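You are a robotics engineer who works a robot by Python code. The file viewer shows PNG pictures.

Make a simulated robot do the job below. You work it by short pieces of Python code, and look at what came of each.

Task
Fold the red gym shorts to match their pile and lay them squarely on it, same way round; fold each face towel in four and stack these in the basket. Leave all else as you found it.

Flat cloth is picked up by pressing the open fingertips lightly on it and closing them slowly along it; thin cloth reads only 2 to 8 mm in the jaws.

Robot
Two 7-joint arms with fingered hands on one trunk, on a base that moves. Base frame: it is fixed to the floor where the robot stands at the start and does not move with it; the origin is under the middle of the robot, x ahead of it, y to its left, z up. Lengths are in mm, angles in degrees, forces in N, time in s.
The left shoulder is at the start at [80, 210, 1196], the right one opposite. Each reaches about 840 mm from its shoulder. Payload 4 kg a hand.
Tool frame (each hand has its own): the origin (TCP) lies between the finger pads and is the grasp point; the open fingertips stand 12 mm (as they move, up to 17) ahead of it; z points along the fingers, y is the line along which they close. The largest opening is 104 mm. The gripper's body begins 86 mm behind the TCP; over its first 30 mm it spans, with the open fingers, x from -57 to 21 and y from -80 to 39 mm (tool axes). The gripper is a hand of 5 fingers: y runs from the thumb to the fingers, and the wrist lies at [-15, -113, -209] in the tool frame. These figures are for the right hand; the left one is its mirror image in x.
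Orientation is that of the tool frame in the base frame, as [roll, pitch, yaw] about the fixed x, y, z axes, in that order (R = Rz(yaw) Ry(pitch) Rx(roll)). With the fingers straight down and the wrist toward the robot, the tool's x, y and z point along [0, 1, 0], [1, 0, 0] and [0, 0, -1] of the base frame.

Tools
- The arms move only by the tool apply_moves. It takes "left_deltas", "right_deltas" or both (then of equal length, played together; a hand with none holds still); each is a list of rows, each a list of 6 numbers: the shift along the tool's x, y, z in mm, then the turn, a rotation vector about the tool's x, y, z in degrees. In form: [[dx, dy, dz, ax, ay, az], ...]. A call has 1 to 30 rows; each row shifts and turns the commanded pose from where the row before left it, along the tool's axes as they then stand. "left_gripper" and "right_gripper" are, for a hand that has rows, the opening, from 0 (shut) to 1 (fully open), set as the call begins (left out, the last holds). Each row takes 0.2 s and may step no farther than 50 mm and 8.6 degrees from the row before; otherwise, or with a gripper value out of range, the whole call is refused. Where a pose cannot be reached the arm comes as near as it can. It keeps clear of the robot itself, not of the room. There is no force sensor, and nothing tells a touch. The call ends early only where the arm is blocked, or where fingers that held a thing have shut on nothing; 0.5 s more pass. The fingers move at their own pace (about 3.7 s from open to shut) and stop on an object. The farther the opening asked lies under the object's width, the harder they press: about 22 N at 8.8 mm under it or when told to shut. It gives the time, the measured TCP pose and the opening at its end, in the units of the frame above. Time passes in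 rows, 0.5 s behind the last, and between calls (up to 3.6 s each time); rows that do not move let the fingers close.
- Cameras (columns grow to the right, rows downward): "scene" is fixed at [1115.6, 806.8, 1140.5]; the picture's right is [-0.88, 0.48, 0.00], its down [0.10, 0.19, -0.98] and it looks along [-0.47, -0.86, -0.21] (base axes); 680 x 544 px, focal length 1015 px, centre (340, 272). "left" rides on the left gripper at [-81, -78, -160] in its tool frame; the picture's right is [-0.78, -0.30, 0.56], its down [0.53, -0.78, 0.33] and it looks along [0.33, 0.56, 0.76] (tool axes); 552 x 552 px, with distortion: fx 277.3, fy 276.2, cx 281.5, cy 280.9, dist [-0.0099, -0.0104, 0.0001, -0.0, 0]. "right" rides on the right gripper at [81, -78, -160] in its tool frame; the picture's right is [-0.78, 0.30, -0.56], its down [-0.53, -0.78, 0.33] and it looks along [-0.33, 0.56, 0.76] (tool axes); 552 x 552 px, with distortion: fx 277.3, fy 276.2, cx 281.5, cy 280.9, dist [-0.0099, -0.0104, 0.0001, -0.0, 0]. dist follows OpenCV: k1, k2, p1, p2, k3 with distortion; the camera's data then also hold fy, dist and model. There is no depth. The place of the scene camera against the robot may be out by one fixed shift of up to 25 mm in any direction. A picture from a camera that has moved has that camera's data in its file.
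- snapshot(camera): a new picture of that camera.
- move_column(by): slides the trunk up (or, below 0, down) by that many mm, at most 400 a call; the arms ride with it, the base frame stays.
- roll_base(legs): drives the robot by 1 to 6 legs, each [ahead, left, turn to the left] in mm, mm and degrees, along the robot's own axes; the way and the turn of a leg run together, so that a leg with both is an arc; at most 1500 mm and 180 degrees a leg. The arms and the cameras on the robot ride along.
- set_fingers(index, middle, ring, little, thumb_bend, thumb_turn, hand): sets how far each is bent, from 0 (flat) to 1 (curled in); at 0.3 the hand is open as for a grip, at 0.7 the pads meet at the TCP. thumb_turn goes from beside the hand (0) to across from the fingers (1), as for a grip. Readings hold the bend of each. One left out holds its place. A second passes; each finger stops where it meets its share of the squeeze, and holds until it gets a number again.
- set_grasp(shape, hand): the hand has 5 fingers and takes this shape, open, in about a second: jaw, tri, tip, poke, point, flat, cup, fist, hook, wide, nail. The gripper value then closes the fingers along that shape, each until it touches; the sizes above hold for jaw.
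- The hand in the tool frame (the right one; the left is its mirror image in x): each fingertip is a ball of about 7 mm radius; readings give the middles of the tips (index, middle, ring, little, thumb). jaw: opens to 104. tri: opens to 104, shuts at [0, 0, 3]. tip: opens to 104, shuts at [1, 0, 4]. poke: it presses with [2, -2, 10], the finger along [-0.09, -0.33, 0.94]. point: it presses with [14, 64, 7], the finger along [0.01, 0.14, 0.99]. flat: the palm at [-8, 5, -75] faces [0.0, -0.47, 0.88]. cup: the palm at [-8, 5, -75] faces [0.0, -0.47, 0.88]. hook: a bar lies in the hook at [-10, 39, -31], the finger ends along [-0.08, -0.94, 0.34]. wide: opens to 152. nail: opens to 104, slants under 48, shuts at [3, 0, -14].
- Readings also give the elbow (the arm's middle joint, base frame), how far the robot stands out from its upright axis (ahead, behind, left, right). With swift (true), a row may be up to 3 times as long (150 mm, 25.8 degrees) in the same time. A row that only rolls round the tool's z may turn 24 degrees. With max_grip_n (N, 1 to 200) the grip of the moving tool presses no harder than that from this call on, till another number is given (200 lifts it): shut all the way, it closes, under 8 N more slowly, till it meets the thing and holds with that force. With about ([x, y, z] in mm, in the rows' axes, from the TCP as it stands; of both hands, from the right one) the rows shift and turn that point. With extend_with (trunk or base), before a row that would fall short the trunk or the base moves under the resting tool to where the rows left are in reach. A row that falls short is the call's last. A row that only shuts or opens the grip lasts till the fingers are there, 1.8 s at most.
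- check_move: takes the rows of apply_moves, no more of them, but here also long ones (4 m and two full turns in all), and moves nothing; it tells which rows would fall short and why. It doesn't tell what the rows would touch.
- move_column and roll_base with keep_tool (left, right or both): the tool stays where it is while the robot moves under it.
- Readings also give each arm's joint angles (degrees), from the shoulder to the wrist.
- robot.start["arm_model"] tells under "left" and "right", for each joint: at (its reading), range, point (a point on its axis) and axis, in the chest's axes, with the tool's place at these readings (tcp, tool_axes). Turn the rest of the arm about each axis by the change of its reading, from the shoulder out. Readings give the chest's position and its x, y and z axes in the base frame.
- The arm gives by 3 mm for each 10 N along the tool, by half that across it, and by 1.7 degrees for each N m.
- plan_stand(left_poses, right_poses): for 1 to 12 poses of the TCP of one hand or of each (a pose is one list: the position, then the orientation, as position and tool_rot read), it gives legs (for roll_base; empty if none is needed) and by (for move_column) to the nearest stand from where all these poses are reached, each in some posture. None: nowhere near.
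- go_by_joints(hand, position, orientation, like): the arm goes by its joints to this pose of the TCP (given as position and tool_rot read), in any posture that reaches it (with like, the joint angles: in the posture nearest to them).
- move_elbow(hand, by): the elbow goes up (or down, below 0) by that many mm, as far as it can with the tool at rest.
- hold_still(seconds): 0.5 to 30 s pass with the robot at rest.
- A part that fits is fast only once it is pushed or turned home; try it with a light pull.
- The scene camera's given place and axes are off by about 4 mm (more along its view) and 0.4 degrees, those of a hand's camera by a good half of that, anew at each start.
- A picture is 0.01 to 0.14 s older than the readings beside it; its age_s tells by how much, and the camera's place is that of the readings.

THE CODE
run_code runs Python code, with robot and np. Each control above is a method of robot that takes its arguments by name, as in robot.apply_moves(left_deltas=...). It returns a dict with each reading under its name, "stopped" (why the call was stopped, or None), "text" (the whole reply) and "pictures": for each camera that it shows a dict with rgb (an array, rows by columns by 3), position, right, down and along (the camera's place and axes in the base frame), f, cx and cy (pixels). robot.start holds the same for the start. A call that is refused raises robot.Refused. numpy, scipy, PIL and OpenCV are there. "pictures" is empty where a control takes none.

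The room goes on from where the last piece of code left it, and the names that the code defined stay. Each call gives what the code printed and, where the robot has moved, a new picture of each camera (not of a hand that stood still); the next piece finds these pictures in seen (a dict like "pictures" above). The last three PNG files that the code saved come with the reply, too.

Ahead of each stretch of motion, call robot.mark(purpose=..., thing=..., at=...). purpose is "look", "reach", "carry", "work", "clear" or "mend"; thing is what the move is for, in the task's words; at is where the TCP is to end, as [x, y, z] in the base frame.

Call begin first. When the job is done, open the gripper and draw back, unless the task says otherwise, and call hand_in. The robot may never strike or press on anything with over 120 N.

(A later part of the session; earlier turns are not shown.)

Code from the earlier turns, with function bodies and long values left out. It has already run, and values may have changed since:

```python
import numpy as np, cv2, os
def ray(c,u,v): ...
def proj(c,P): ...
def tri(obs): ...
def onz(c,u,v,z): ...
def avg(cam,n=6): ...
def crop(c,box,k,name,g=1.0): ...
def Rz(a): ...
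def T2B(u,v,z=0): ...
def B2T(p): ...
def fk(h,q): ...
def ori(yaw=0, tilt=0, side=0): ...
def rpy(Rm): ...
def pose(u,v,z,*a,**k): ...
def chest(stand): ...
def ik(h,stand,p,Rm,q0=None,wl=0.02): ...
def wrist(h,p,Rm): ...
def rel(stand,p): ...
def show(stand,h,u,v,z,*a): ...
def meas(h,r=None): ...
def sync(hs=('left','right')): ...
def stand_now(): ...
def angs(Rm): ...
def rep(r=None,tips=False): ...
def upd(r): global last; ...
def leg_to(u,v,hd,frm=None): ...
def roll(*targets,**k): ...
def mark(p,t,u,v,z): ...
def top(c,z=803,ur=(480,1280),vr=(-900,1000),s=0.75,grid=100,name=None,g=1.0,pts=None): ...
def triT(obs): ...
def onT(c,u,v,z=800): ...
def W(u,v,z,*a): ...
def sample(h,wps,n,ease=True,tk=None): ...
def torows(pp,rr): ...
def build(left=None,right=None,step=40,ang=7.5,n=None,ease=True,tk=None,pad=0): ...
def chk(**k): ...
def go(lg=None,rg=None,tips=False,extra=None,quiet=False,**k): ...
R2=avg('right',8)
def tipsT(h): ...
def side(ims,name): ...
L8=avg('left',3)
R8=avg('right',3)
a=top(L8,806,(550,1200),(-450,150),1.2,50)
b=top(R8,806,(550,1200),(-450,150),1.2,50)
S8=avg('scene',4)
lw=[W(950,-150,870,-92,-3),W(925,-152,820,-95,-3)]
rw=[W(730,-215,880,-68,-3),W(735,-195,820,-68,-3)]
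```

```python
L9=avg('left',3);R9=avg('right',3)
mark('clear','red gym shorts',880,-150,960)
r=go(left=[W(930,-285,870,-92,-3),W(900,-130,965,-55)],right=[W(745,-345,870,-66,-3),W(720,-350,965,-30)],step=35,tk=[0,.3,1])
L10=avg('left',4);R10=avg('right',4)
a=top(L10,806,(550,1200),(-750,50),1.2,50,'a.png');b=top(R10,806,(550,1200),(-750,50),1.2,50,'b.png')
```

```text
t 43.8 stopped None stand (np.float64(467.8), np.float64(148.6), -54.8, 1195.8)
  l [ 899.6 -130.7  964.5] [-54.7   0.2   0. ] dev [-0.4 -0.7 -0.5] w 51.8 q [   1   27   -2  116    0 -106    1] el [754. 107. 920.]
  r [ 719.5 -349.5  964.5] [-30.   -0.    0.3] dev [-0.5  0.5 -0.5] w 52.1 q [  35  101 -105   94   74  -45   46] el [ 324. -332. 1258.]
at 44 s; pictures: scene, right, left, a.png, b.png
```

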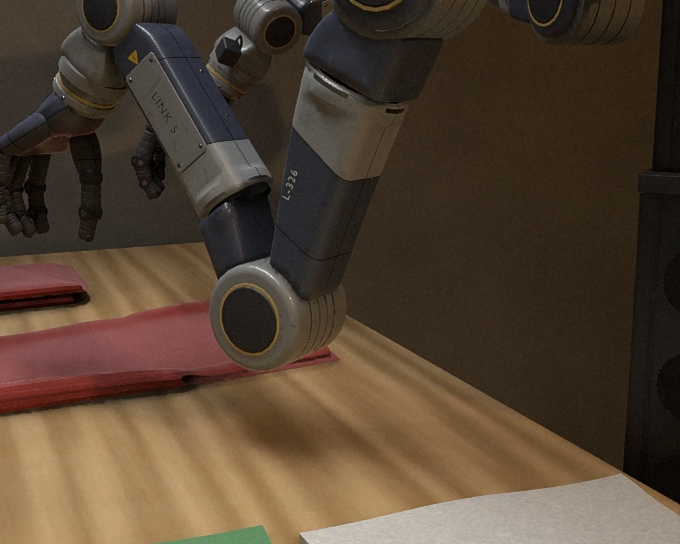

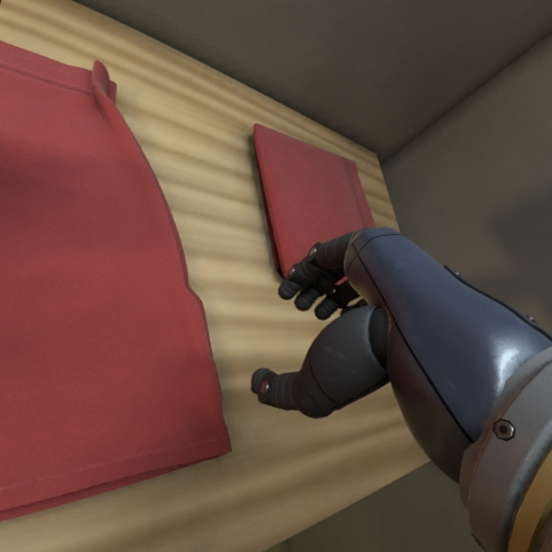

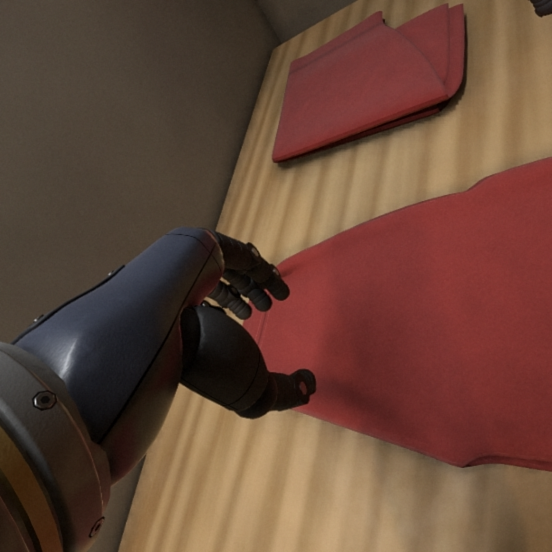

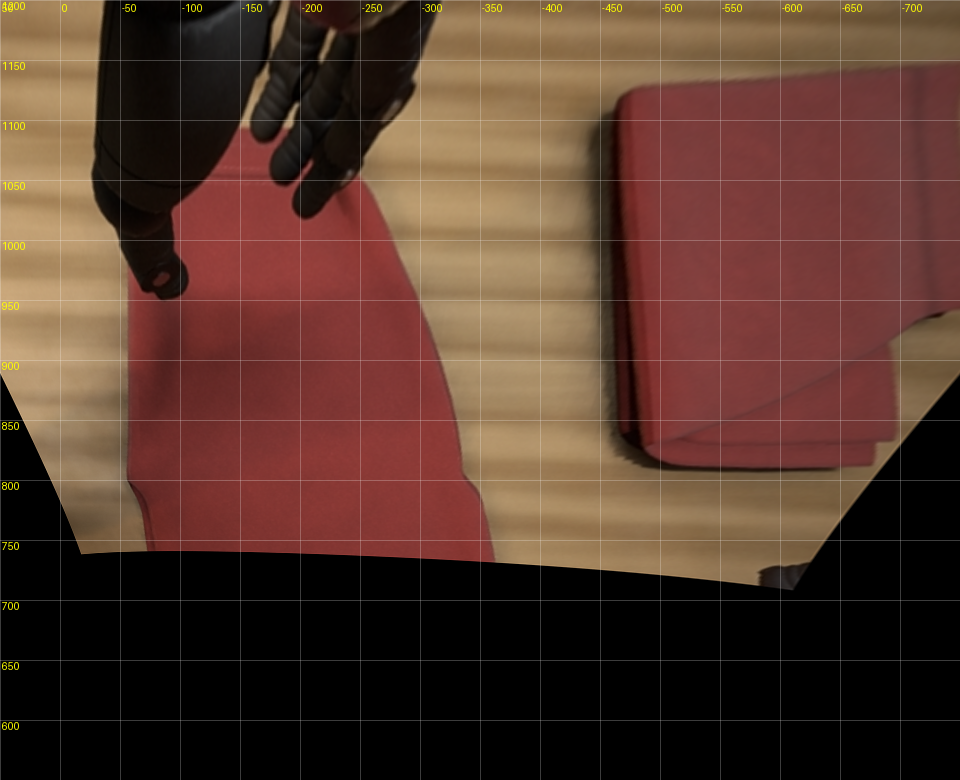

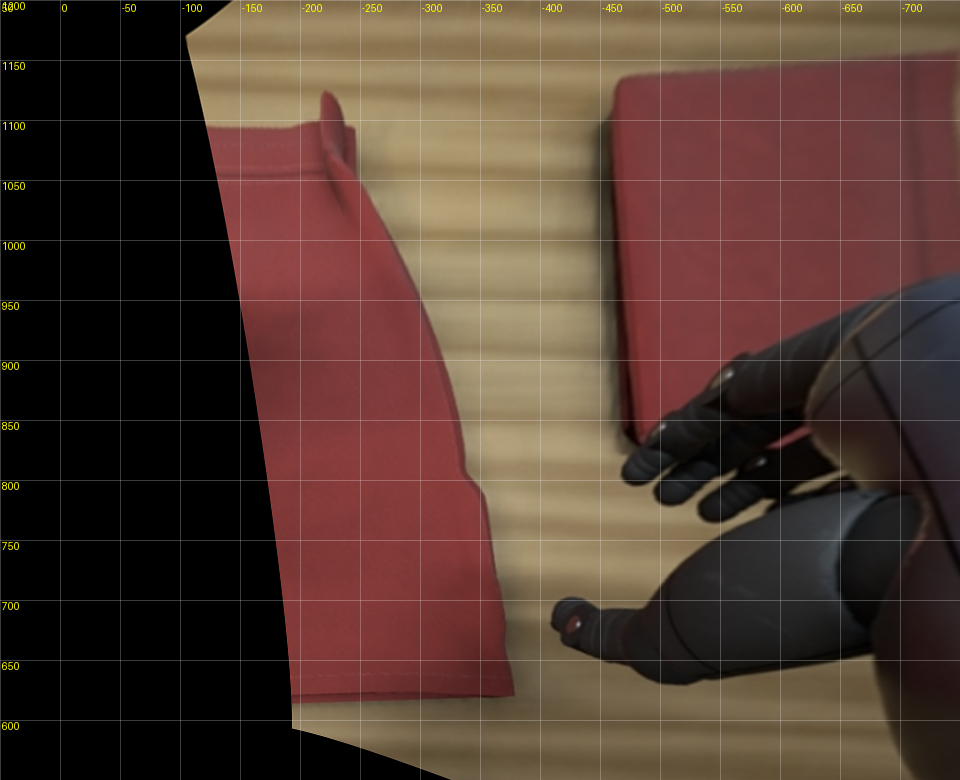

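```python
crop(L10,(260,0,480,180),6,'a.png',0.7);crop(R8,(30,0,310,180),5,'b.png',0.7);crop(R10,(60,40,400,300),4,'c.png',0.7)
```

```text
at 44 s; pictures: a.png, b.png, c.png
```

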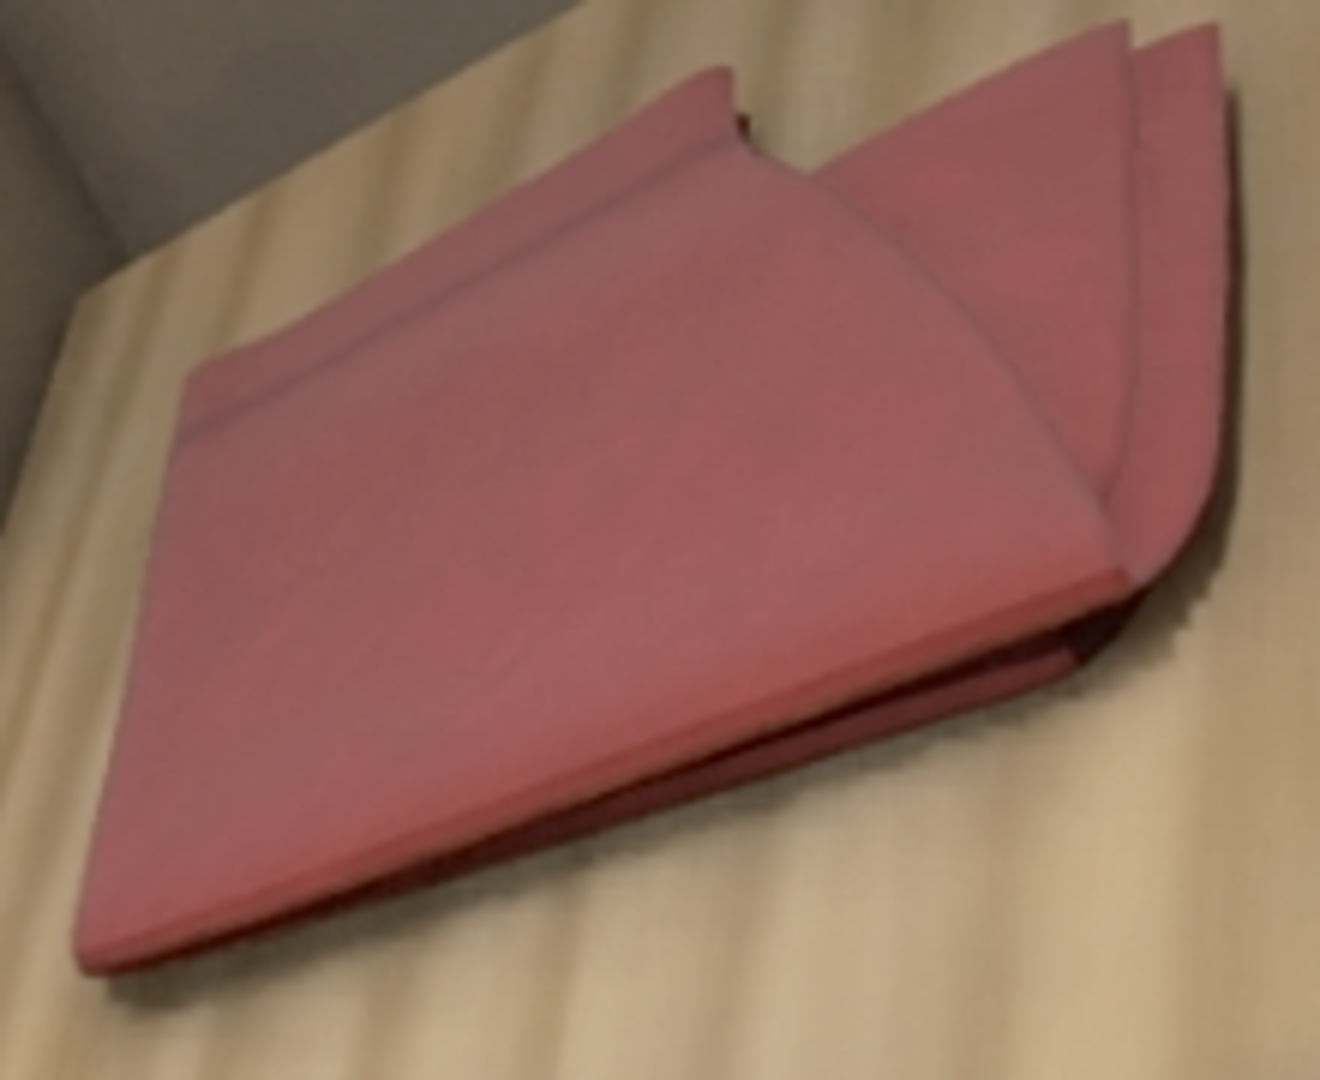

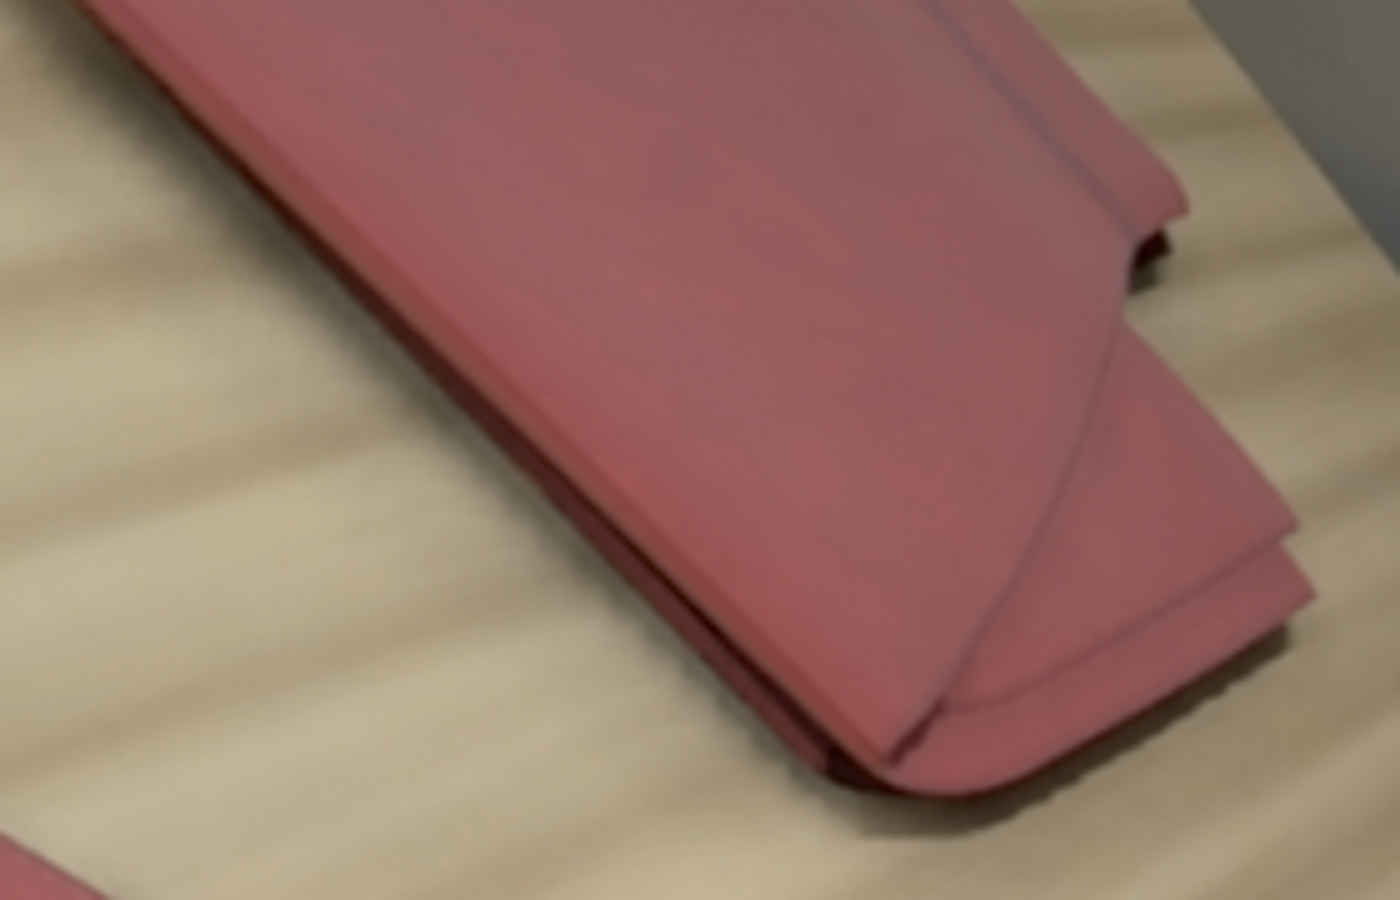

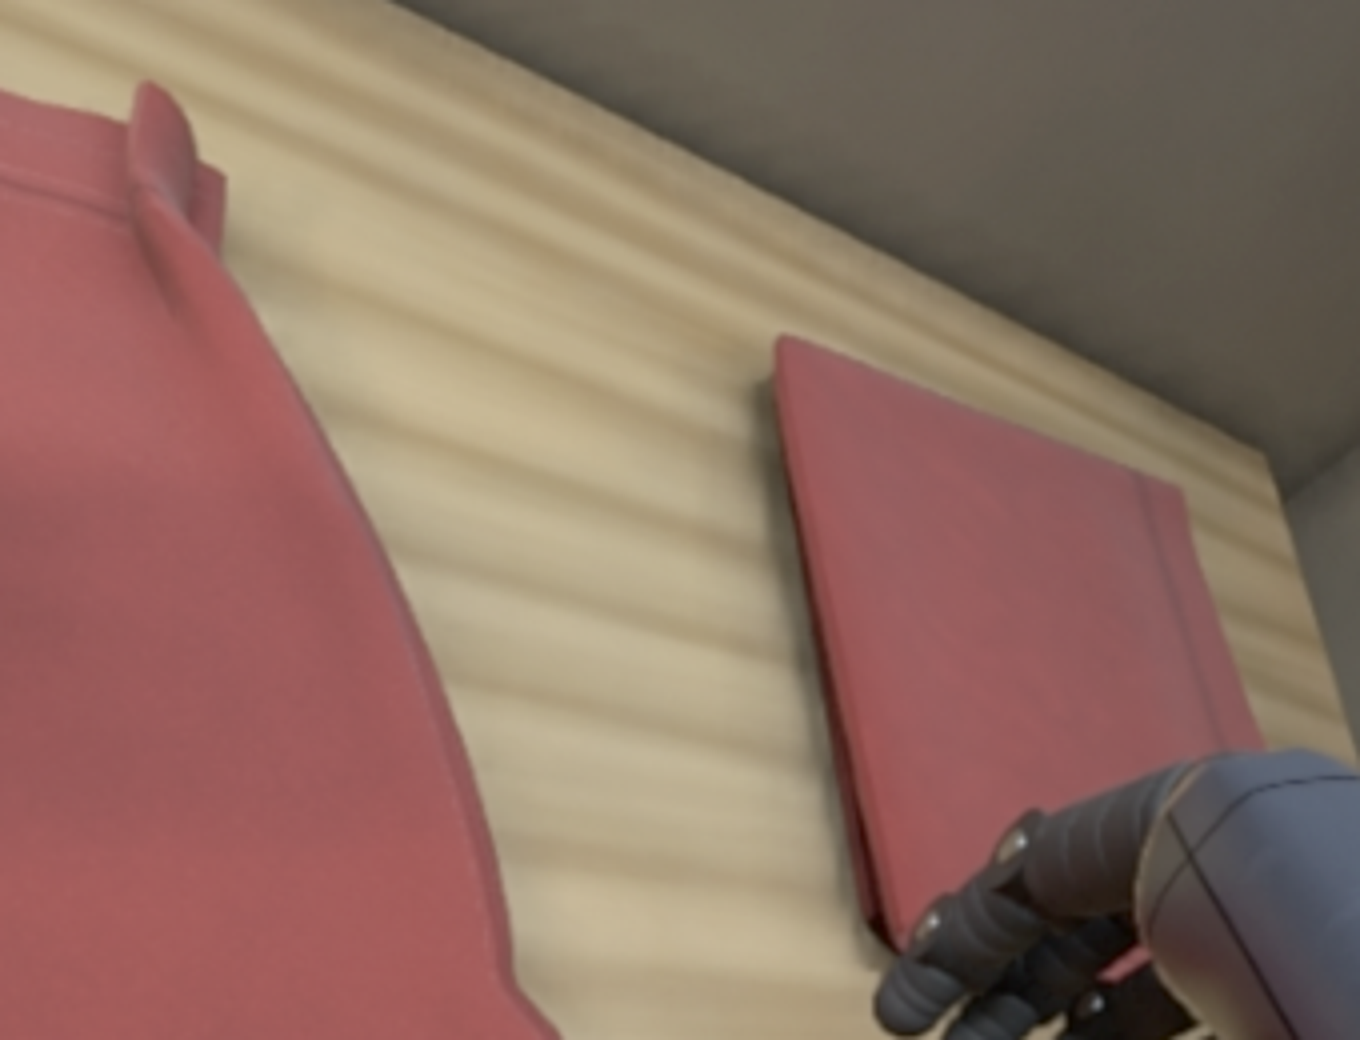

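```python
def cp(x,y,box,k): return (box[0]+(x+0.5)/k-0.5,box[1]+(y+0.5)/k-0.5)
a=lambda x,y:(L10,*cp(x,y,(260,0),6));b=lambda x,y:(R8,*cp(x,y,(30,0),5));c=lambda x,y:(R10,*cp(x,y,(60,40),4));d=lambda x,y:(R2,*cp(x,y,(240,0),8))
print('waist near',triT([a(731,66),b(1190,210),d(905,605)]))
print('waist far',triT([a(187,372),c(1183,488),d(640,188)]))
print('hem top',triT([a(1127,18),b(1300,522),d(952,838)]))
print('hem low',triT([a(1218,23),b(1316,597),d(958,895)]))
print('fold near',triT([a(1125,570),b(888,757),d(615,795)]))
print('fold far',triT([a(76,950),c(778,338)]))
print('band far',triT([a(177,450),c(1141,474),d(588,170)]))
top(L10,830,(750,1200),(-780,-400),2.2,50,'a.png',g=0.7)
print([onT(R10,*cp(147,82,(60,40),4),z) for z in (815,820,825,830)])
```

```text
waist near (array([ 929.6, -711.3,  833.3]), [2.3, 2.1, 2.2])
waist far (array([1123.5, -713. ,  828.9]), [2.2, 0.6, 2.2])
hem top (array([ 829.1, -655.2,  829.5]), [1.8, 0.7, 1.2])
hem low (array([ 809.3, -645.3,  825. ]), [2.0, 0.7, 2.0])
fold near (array([ 826.6, -468. ,  827.9]), [1.1, 0.6, 0.6])
fold far (array([1097.7, -447.8,  830.7]), [0.6, 0.6])
band far (array([1119.7, -677.2,  828.1]), [4.6, 0.9, 3.8])
[array([1111. , -220.3,  815. ]), array([1104.2, -220.6,  820. ]), array([1097.4, -221. ,  825. ]), array([1090.6, -221.3,  830. ])]
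at 44 s; pictures: a.png
```

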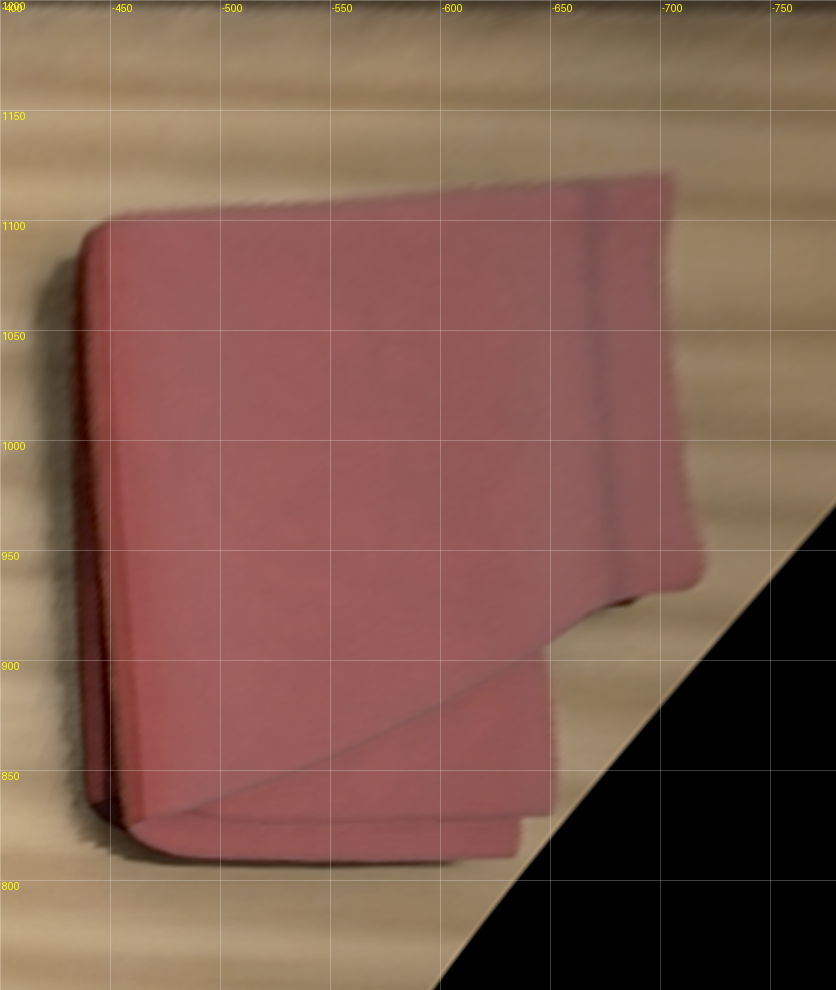

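```python
mark('mend','red gym shorts',1066,-232,818)
r=go(left=[W(1040,-135,880,-80,-3),W(1066,-150,823,-87,-3),W(1066,-170,818.5,-87,-3)],step=32,tk=[0,.55,.88,1],quiet=True)
r=go(left=[W(1066,-232,818,-87,-3)],step=14,quiet=True)
mark('reach','red gym shorts',828,-85,815)
r=go(left=[W(1060,-232,860,-85,-3),W(940,-170,950,-62)],step=35,tk=[0,.3,1])
R11=avg('right',4);L11=avg('left',3)
crop(R11,(30,30,180,180),6,'a.png',0.7)
```

```text
t 50.5 stopped None stand (np.float64(467.8), np.float64(148.6), -54.8, 1195.8)
  l [ 939.6 -170.8  949.9] [-62.1   0.1   0.3] dev [-0.4 -0.8 -0.1] w 52.1 q [  4  32   0 103   6 -99  -8] el [774.  92. 932.]
  r [ 719.9 -349.3  964.6] [-30.   -0.1   0.3] dev [-0.1  0.7 -0.4] w 52.1 q [  34  101 -105   94   74  -45   46] el [ 324. -332. 1258.]
at 50 s; pictures: scene, left, a.png
```

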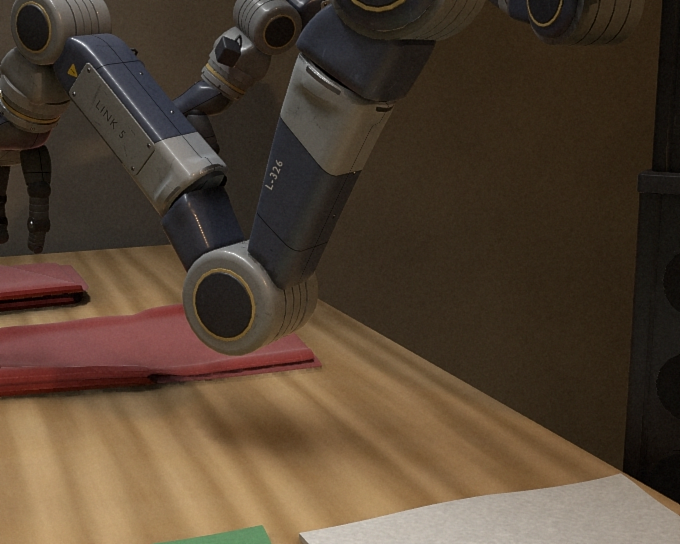

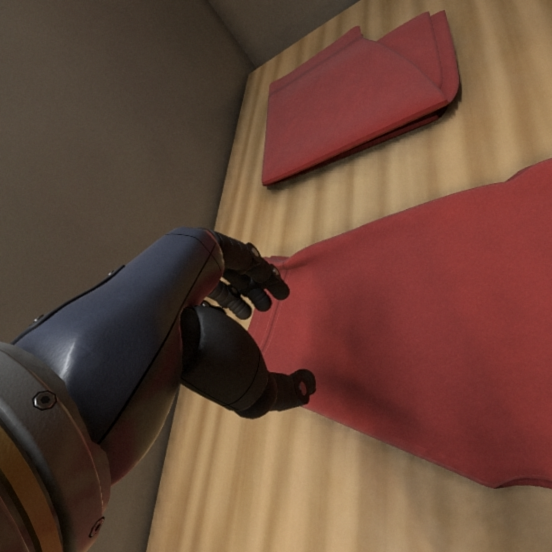

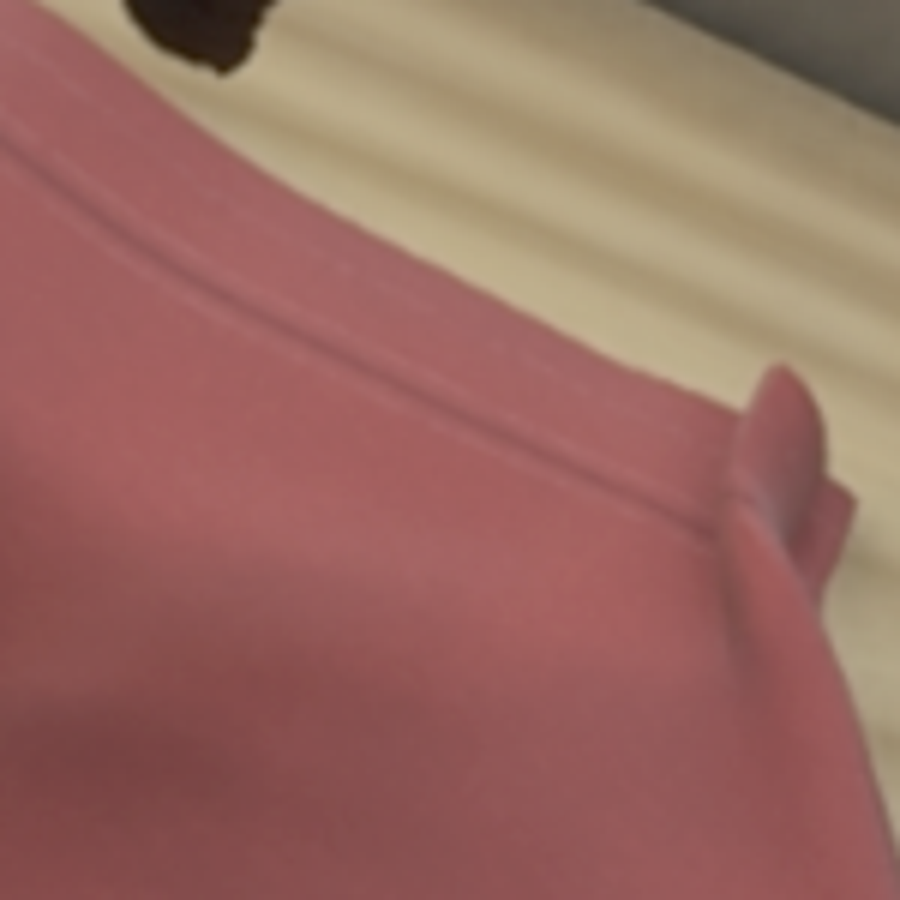

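```python
a=top(L11,806,(550,1200),(-500,50),1.25,50);b=top(R11,806,(550,1200),(-500,50),1.25,50)
side([a,b],'a.png');crop(L11,(230,220,330,320),8,'b.png',0.6)
```

```text
at 50 s; pictures: a.png, b.png
```

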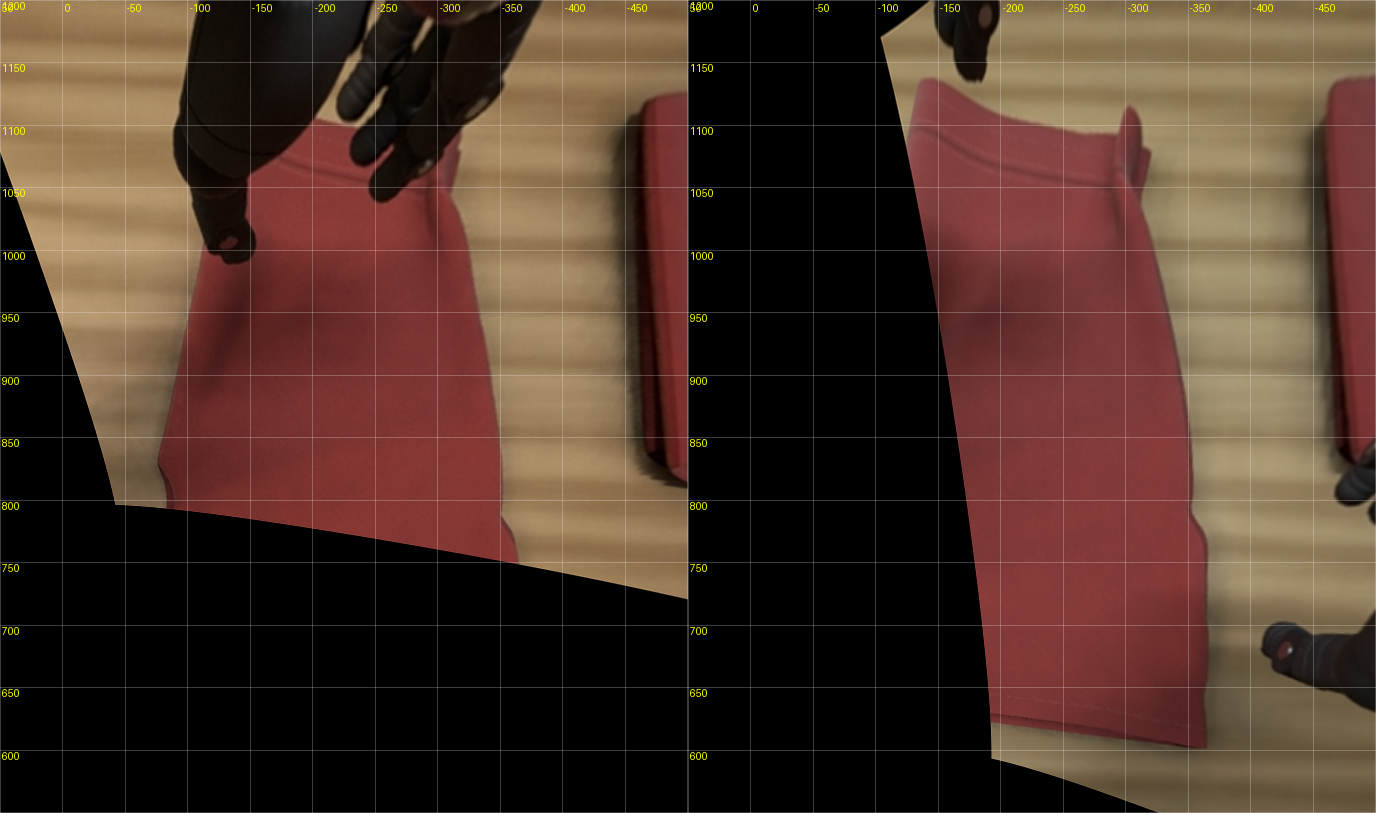

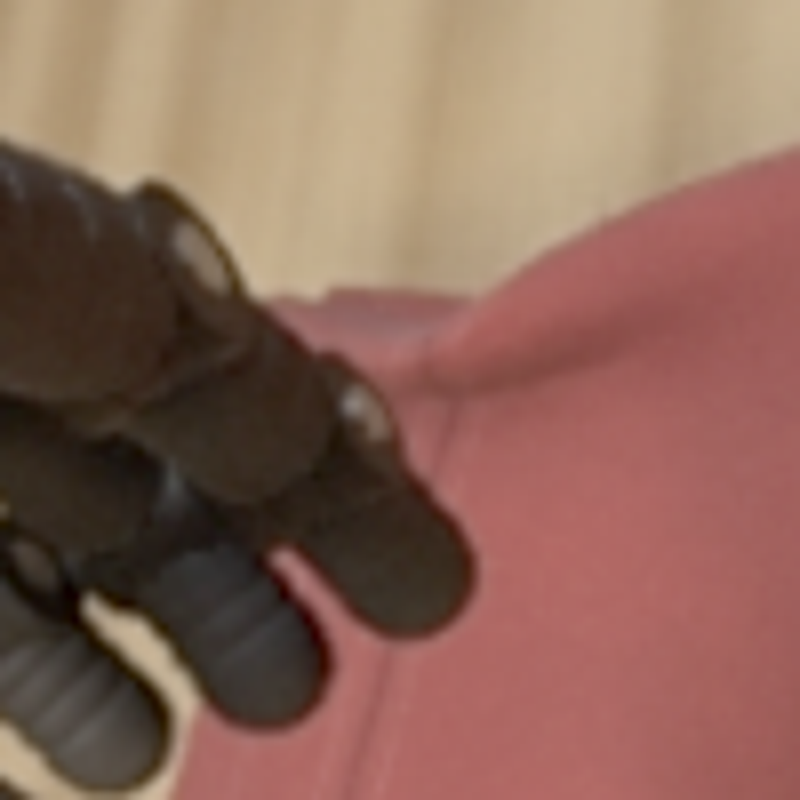

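```python
mark('mend','red gym shorts',1060,-279,815)
lw=[W(1050,-235,880,-92,5),W(1065,-247,835,-99,7)]
chk(left=lw+[W(1060,-280,815,-99,1)])
r=go(left=lw,lg=0.17,step=25,tk=[0,.7,1],tips=True)
L12=avg('left',3);crop(L12,(180,220,380,420),5,'a.png',0.6)
R12=avg('right',3);crop(R12,(30,0,230,200),5,'b.png',0.7)
print(tipsT('left'))
```

```text
8 rows: every row is in reach
left fingertips at the last pose, as now bent (base frame): [[1017.0, -403.0, 811.0], [1034.0, -407.0, 813.0], [1050.0, -412.0, 816.0], [1064.0, -417.0, 828.0], [1039.0, -339.0, 811.0]]
t 53.1 stopped None stand (np.float64(467.8), np.float64(148.6), -54.8, 1195.8)
  l [1064.6 -247.7  834.3] [-98.8   6.9  -0.1] dev [-0.4 -0.7 -0.7] w 18.0 q [ 16  52   4  41  37 -74 -68] el [856.  63. 994.]
    tips [[-5.8, 15.0, 4.0], [10.8, 15.9, 3.9], [27.8, 17.1, 0.7], [42.7, 19.8, -12.3], [-0.2, -16.3, 2.6]] [0.63, 0.63, 0.63, 0.63, 0.63, 1.0]
  r [ 720.3 -349.2  964.6] [-30.   -0.1   0.3] dev [ 0.3  0.8 -0.4] w 52.1 q [  35  101 -105   94   74  -45   46] el [ 324. -332. 1258.]
    tips [[6.5, 33.1, 3.8], [-11.1, 33.1, 4.1], [-28.2, 33.5, 1.1], [-42.4, 35.7, -11.8], [-0.5, -33.8, 2.8]] [0.5, 0.5, 0.5, 0.5, 0.5, 1.0]
[array([1056.5, -262. ,  832.1]), array([1072.8, -265.4,  832.3]), array([1089.5, -268.8,  835.6]), array([1104.1, -272.2,  848.8]), array([1066.9, -231.9,  829.8])]
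at 53 s; pictures: scene, left, a.png, b.png
```

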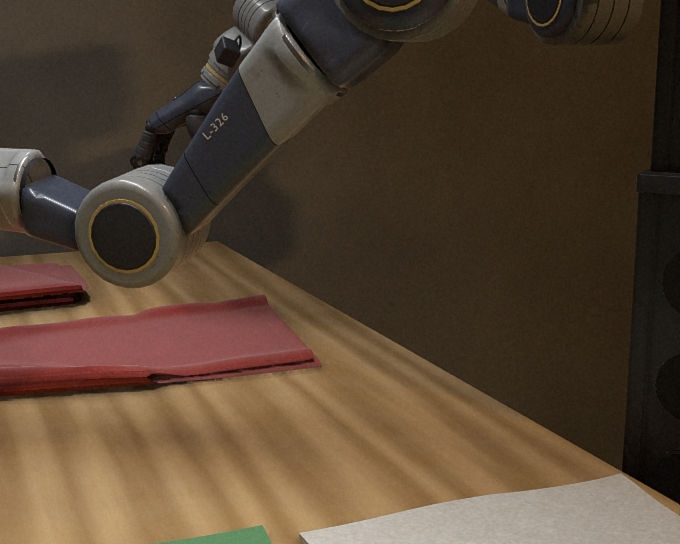

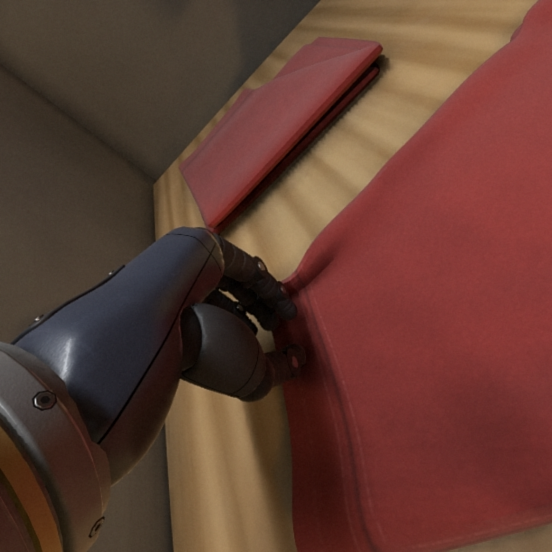

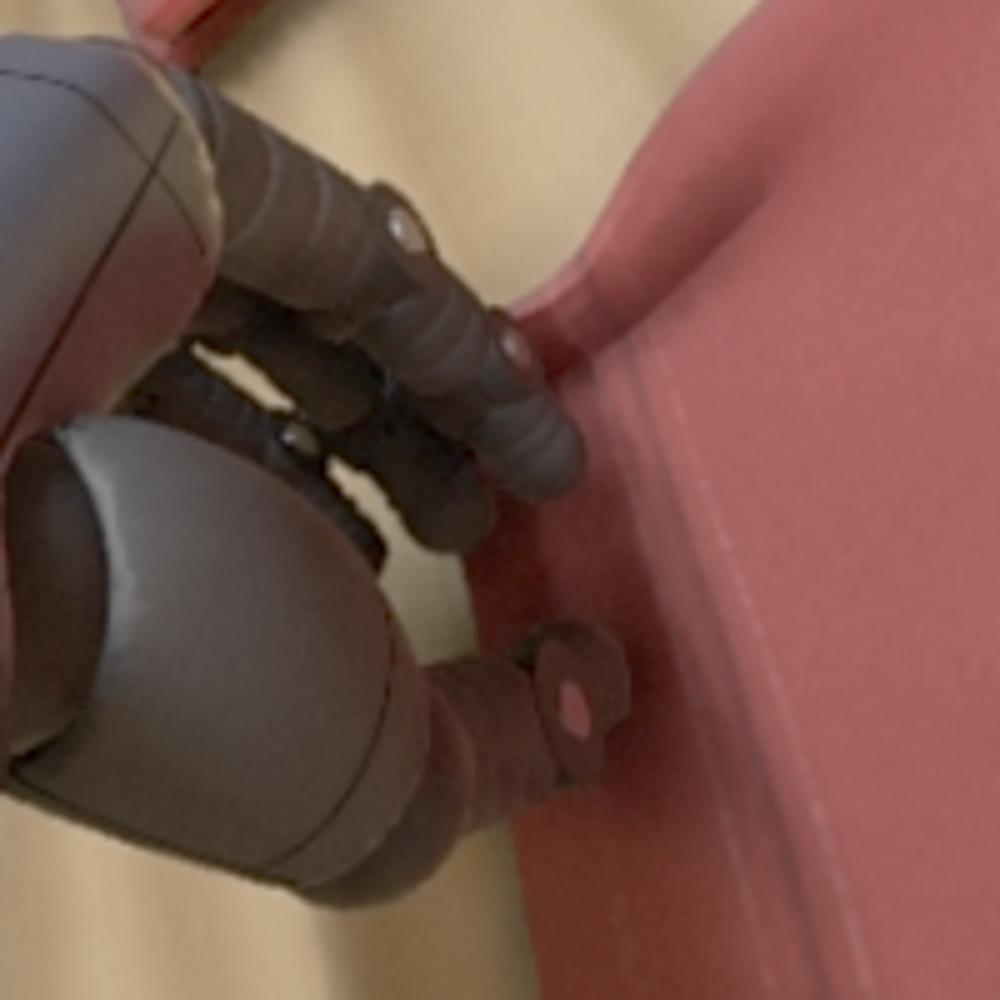

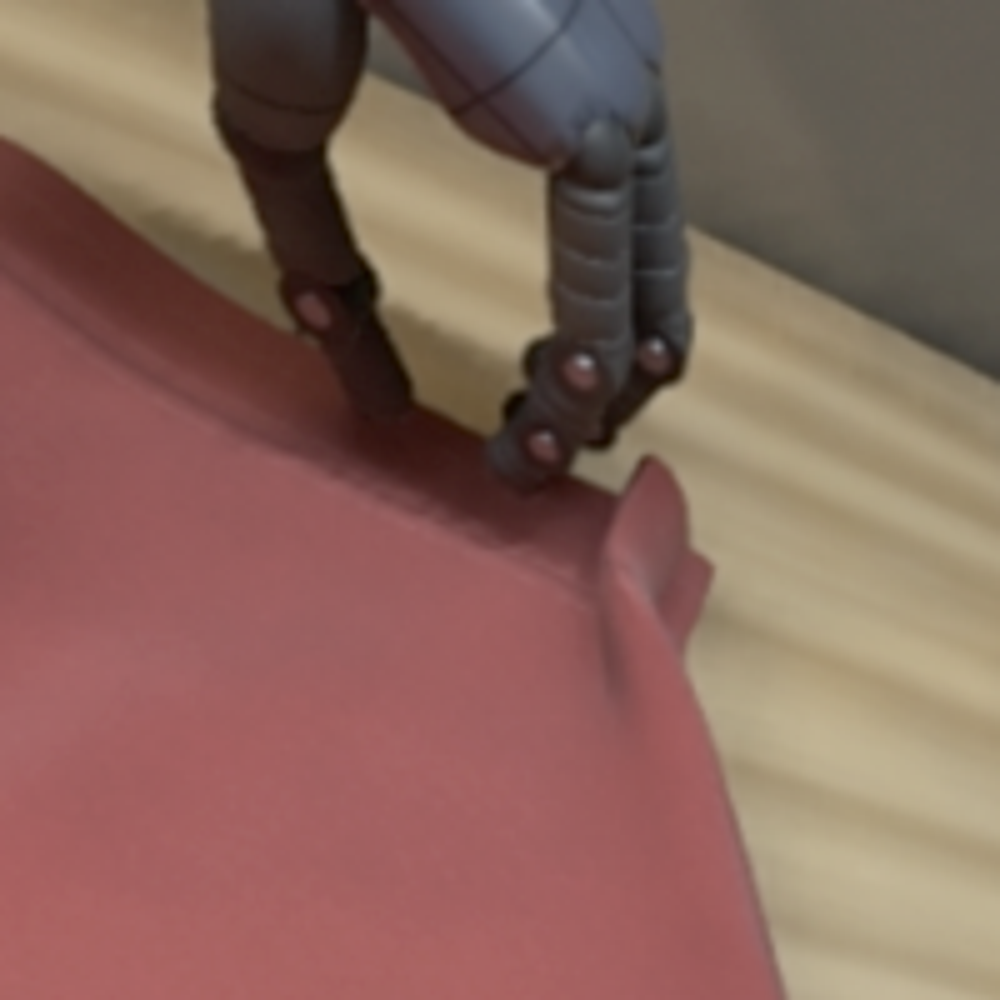

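```python
r=go(left=[W(1065,-247,815.5,-99,7)],step=8)
r=go(left=[W(1060.5,-278,814,-99,1.5)],lg=0.76,n=10,ease=False,tips=True)
R12=avg('right',3);crop(R12,(30,0,230,200),5,'b.png',0.7)
```

```text
t 54.3 stopped None stand (np.float64(467.8), np.float64(148.6), -54.8, 1195.9)
  l [1065.7 -247.9  818.6] [-99.1   7.    0.1] dev [ 0.7 -0.9  3.1] w 17.1 q [ 16  52   5  38  37 -72 -70] el [857.  63. 995.]
  r [ 719.6 -348.9  964.9] [-30.   -0.    0.3] dev [-0.4  1.1 -0.1] w 52.1 q [  35  101 -105   94   74  -45   46] el [ 324. -332. 1258.]
t 56.7 stopped None stand (np.float64(467.8), np.float64(148.6), -54.8, 1195.8)
  l [1060.8 -278.4  815.8] [-99.2   1.2   0.1] dev [ 0.3 -0.4  1.8] w 76.6 q [ 12  60   2  26  33 -67 -66] el [ 867.   37. 1027.]
    tips [[-6.4, 47.2, 4.1], [11.5, 46.7, 3.8], [26.7, 46.8, 1.5], [43.5, 47.1, -13.8], [0.8, -49.1, 2.3]] [0.39, 0.4, 0.39, 0.4, 0.38, 0.99]
  r [ 719.9 -349.1  964.7] [-30.   -0.1   0.3] dev [-0.1  0.9 -0.3] w 52.1 q [  35  101 -105   94   74  -45   46] el [ 324. -332. 1258.]
    tips [[6.5, 33.1, 3.8], [-11.1, 33.1, 4.1], [-28.2, 33.5, 1.1], [-42.4, 35.7, -11.8], [-0.5, -33.8, 2.8]] [0.5, 0.5, 0.5, 0.5, 0.5, 1.0]
at 57 s; pictures: scene, left, b.png
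```

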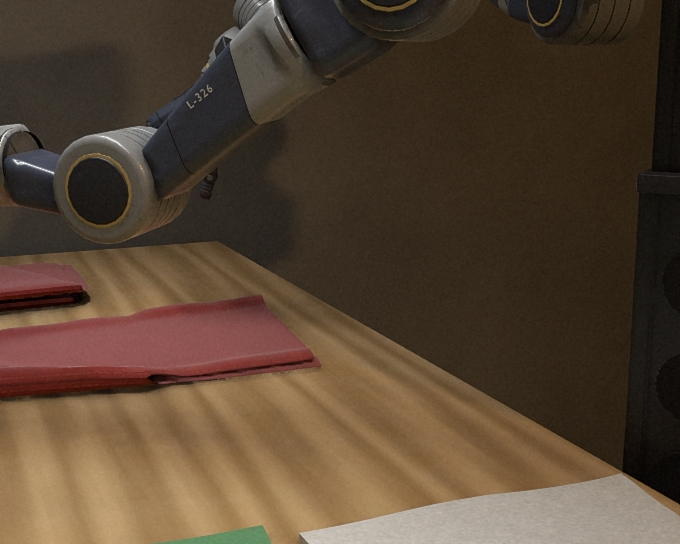

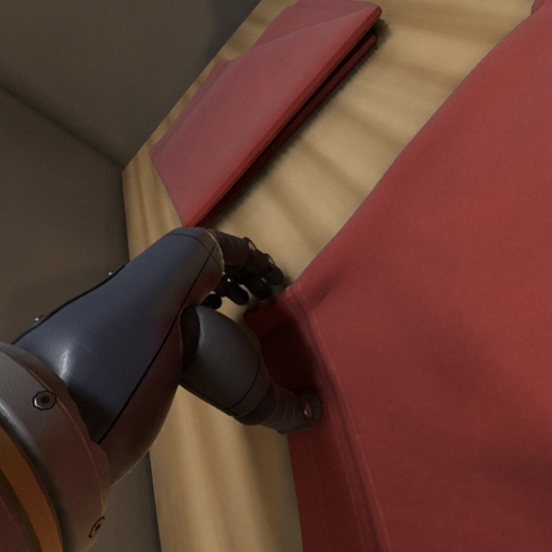

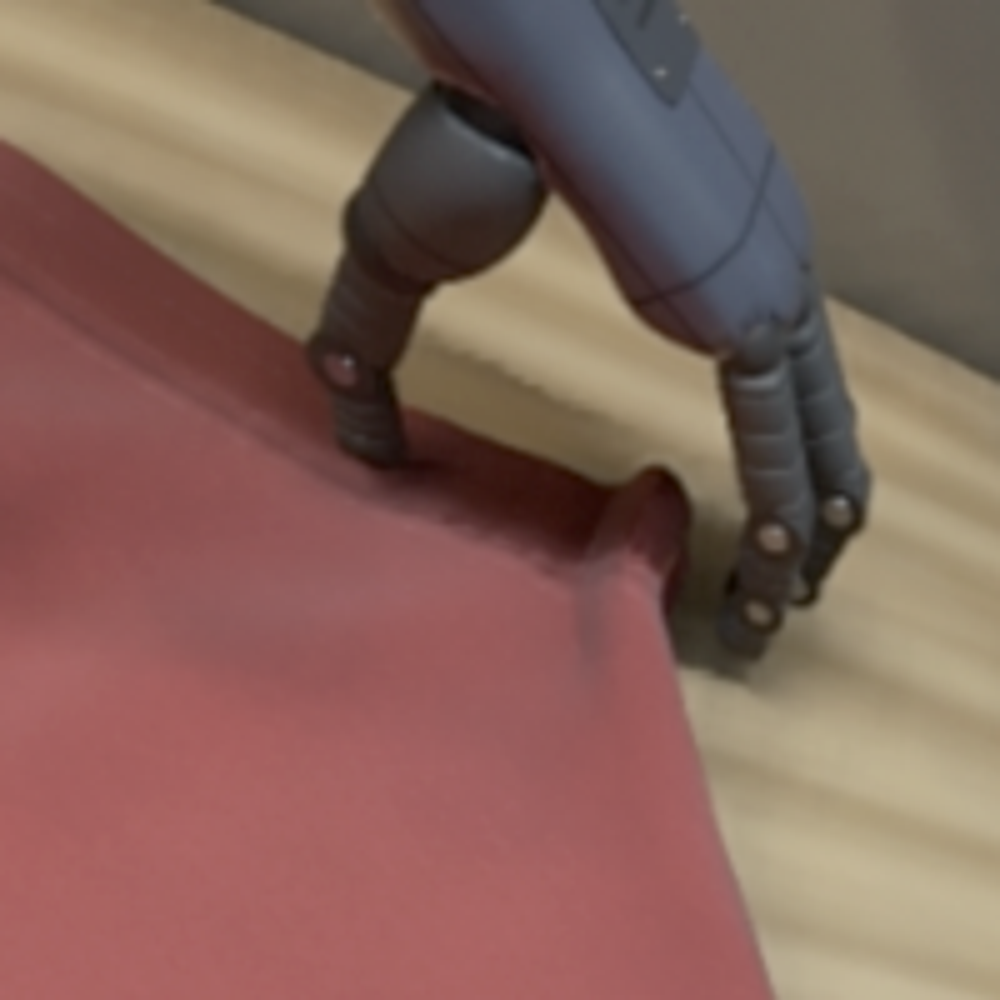

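```python
L12=avg('left',4);crop(L12,(200,230,360,390),6,'a.png',0.5)
mark('reach','red gym shorts',845,-110,815)
r=go(left=[W(1058,-276,860,-97,1),W(940,-170,950,-62)],step=35,tk=[0,.3,1])
R13=avg('right',6);L13=avg('left',4)
crop(R13,(90,50,200,160),8,'b.png',0.7)
a=top(L13,806,(550,1200),(-500,50),1.25,50);b=top(R13,806,(550,1200),(-500,50),1.25,50)
side([a,b],'c.png')
```

```text
t 59.6 stopped None stand (np.float64(467.8), np.float64(148.6), -54.8, 1195.8)
  l [ 938.9 -170.3  949.5] [-61.9   0.1  -0. ] dev [-1.1 -0.3 -0.5] w 79.7 q [  5  32  -1 103   7 -99  -7] el [776.  95. 932.]
  r [ 720.1 -349.5  964.4] [-30.   -0.1   0.3] dev [ 0.1  0.5 -0.6] w 52.1 q [  34  101 -105   94   74  -45   46] el [ 324. -332. 1258.]
at 60 s; pictures: scene, left, a.png, b.png, c.png
```

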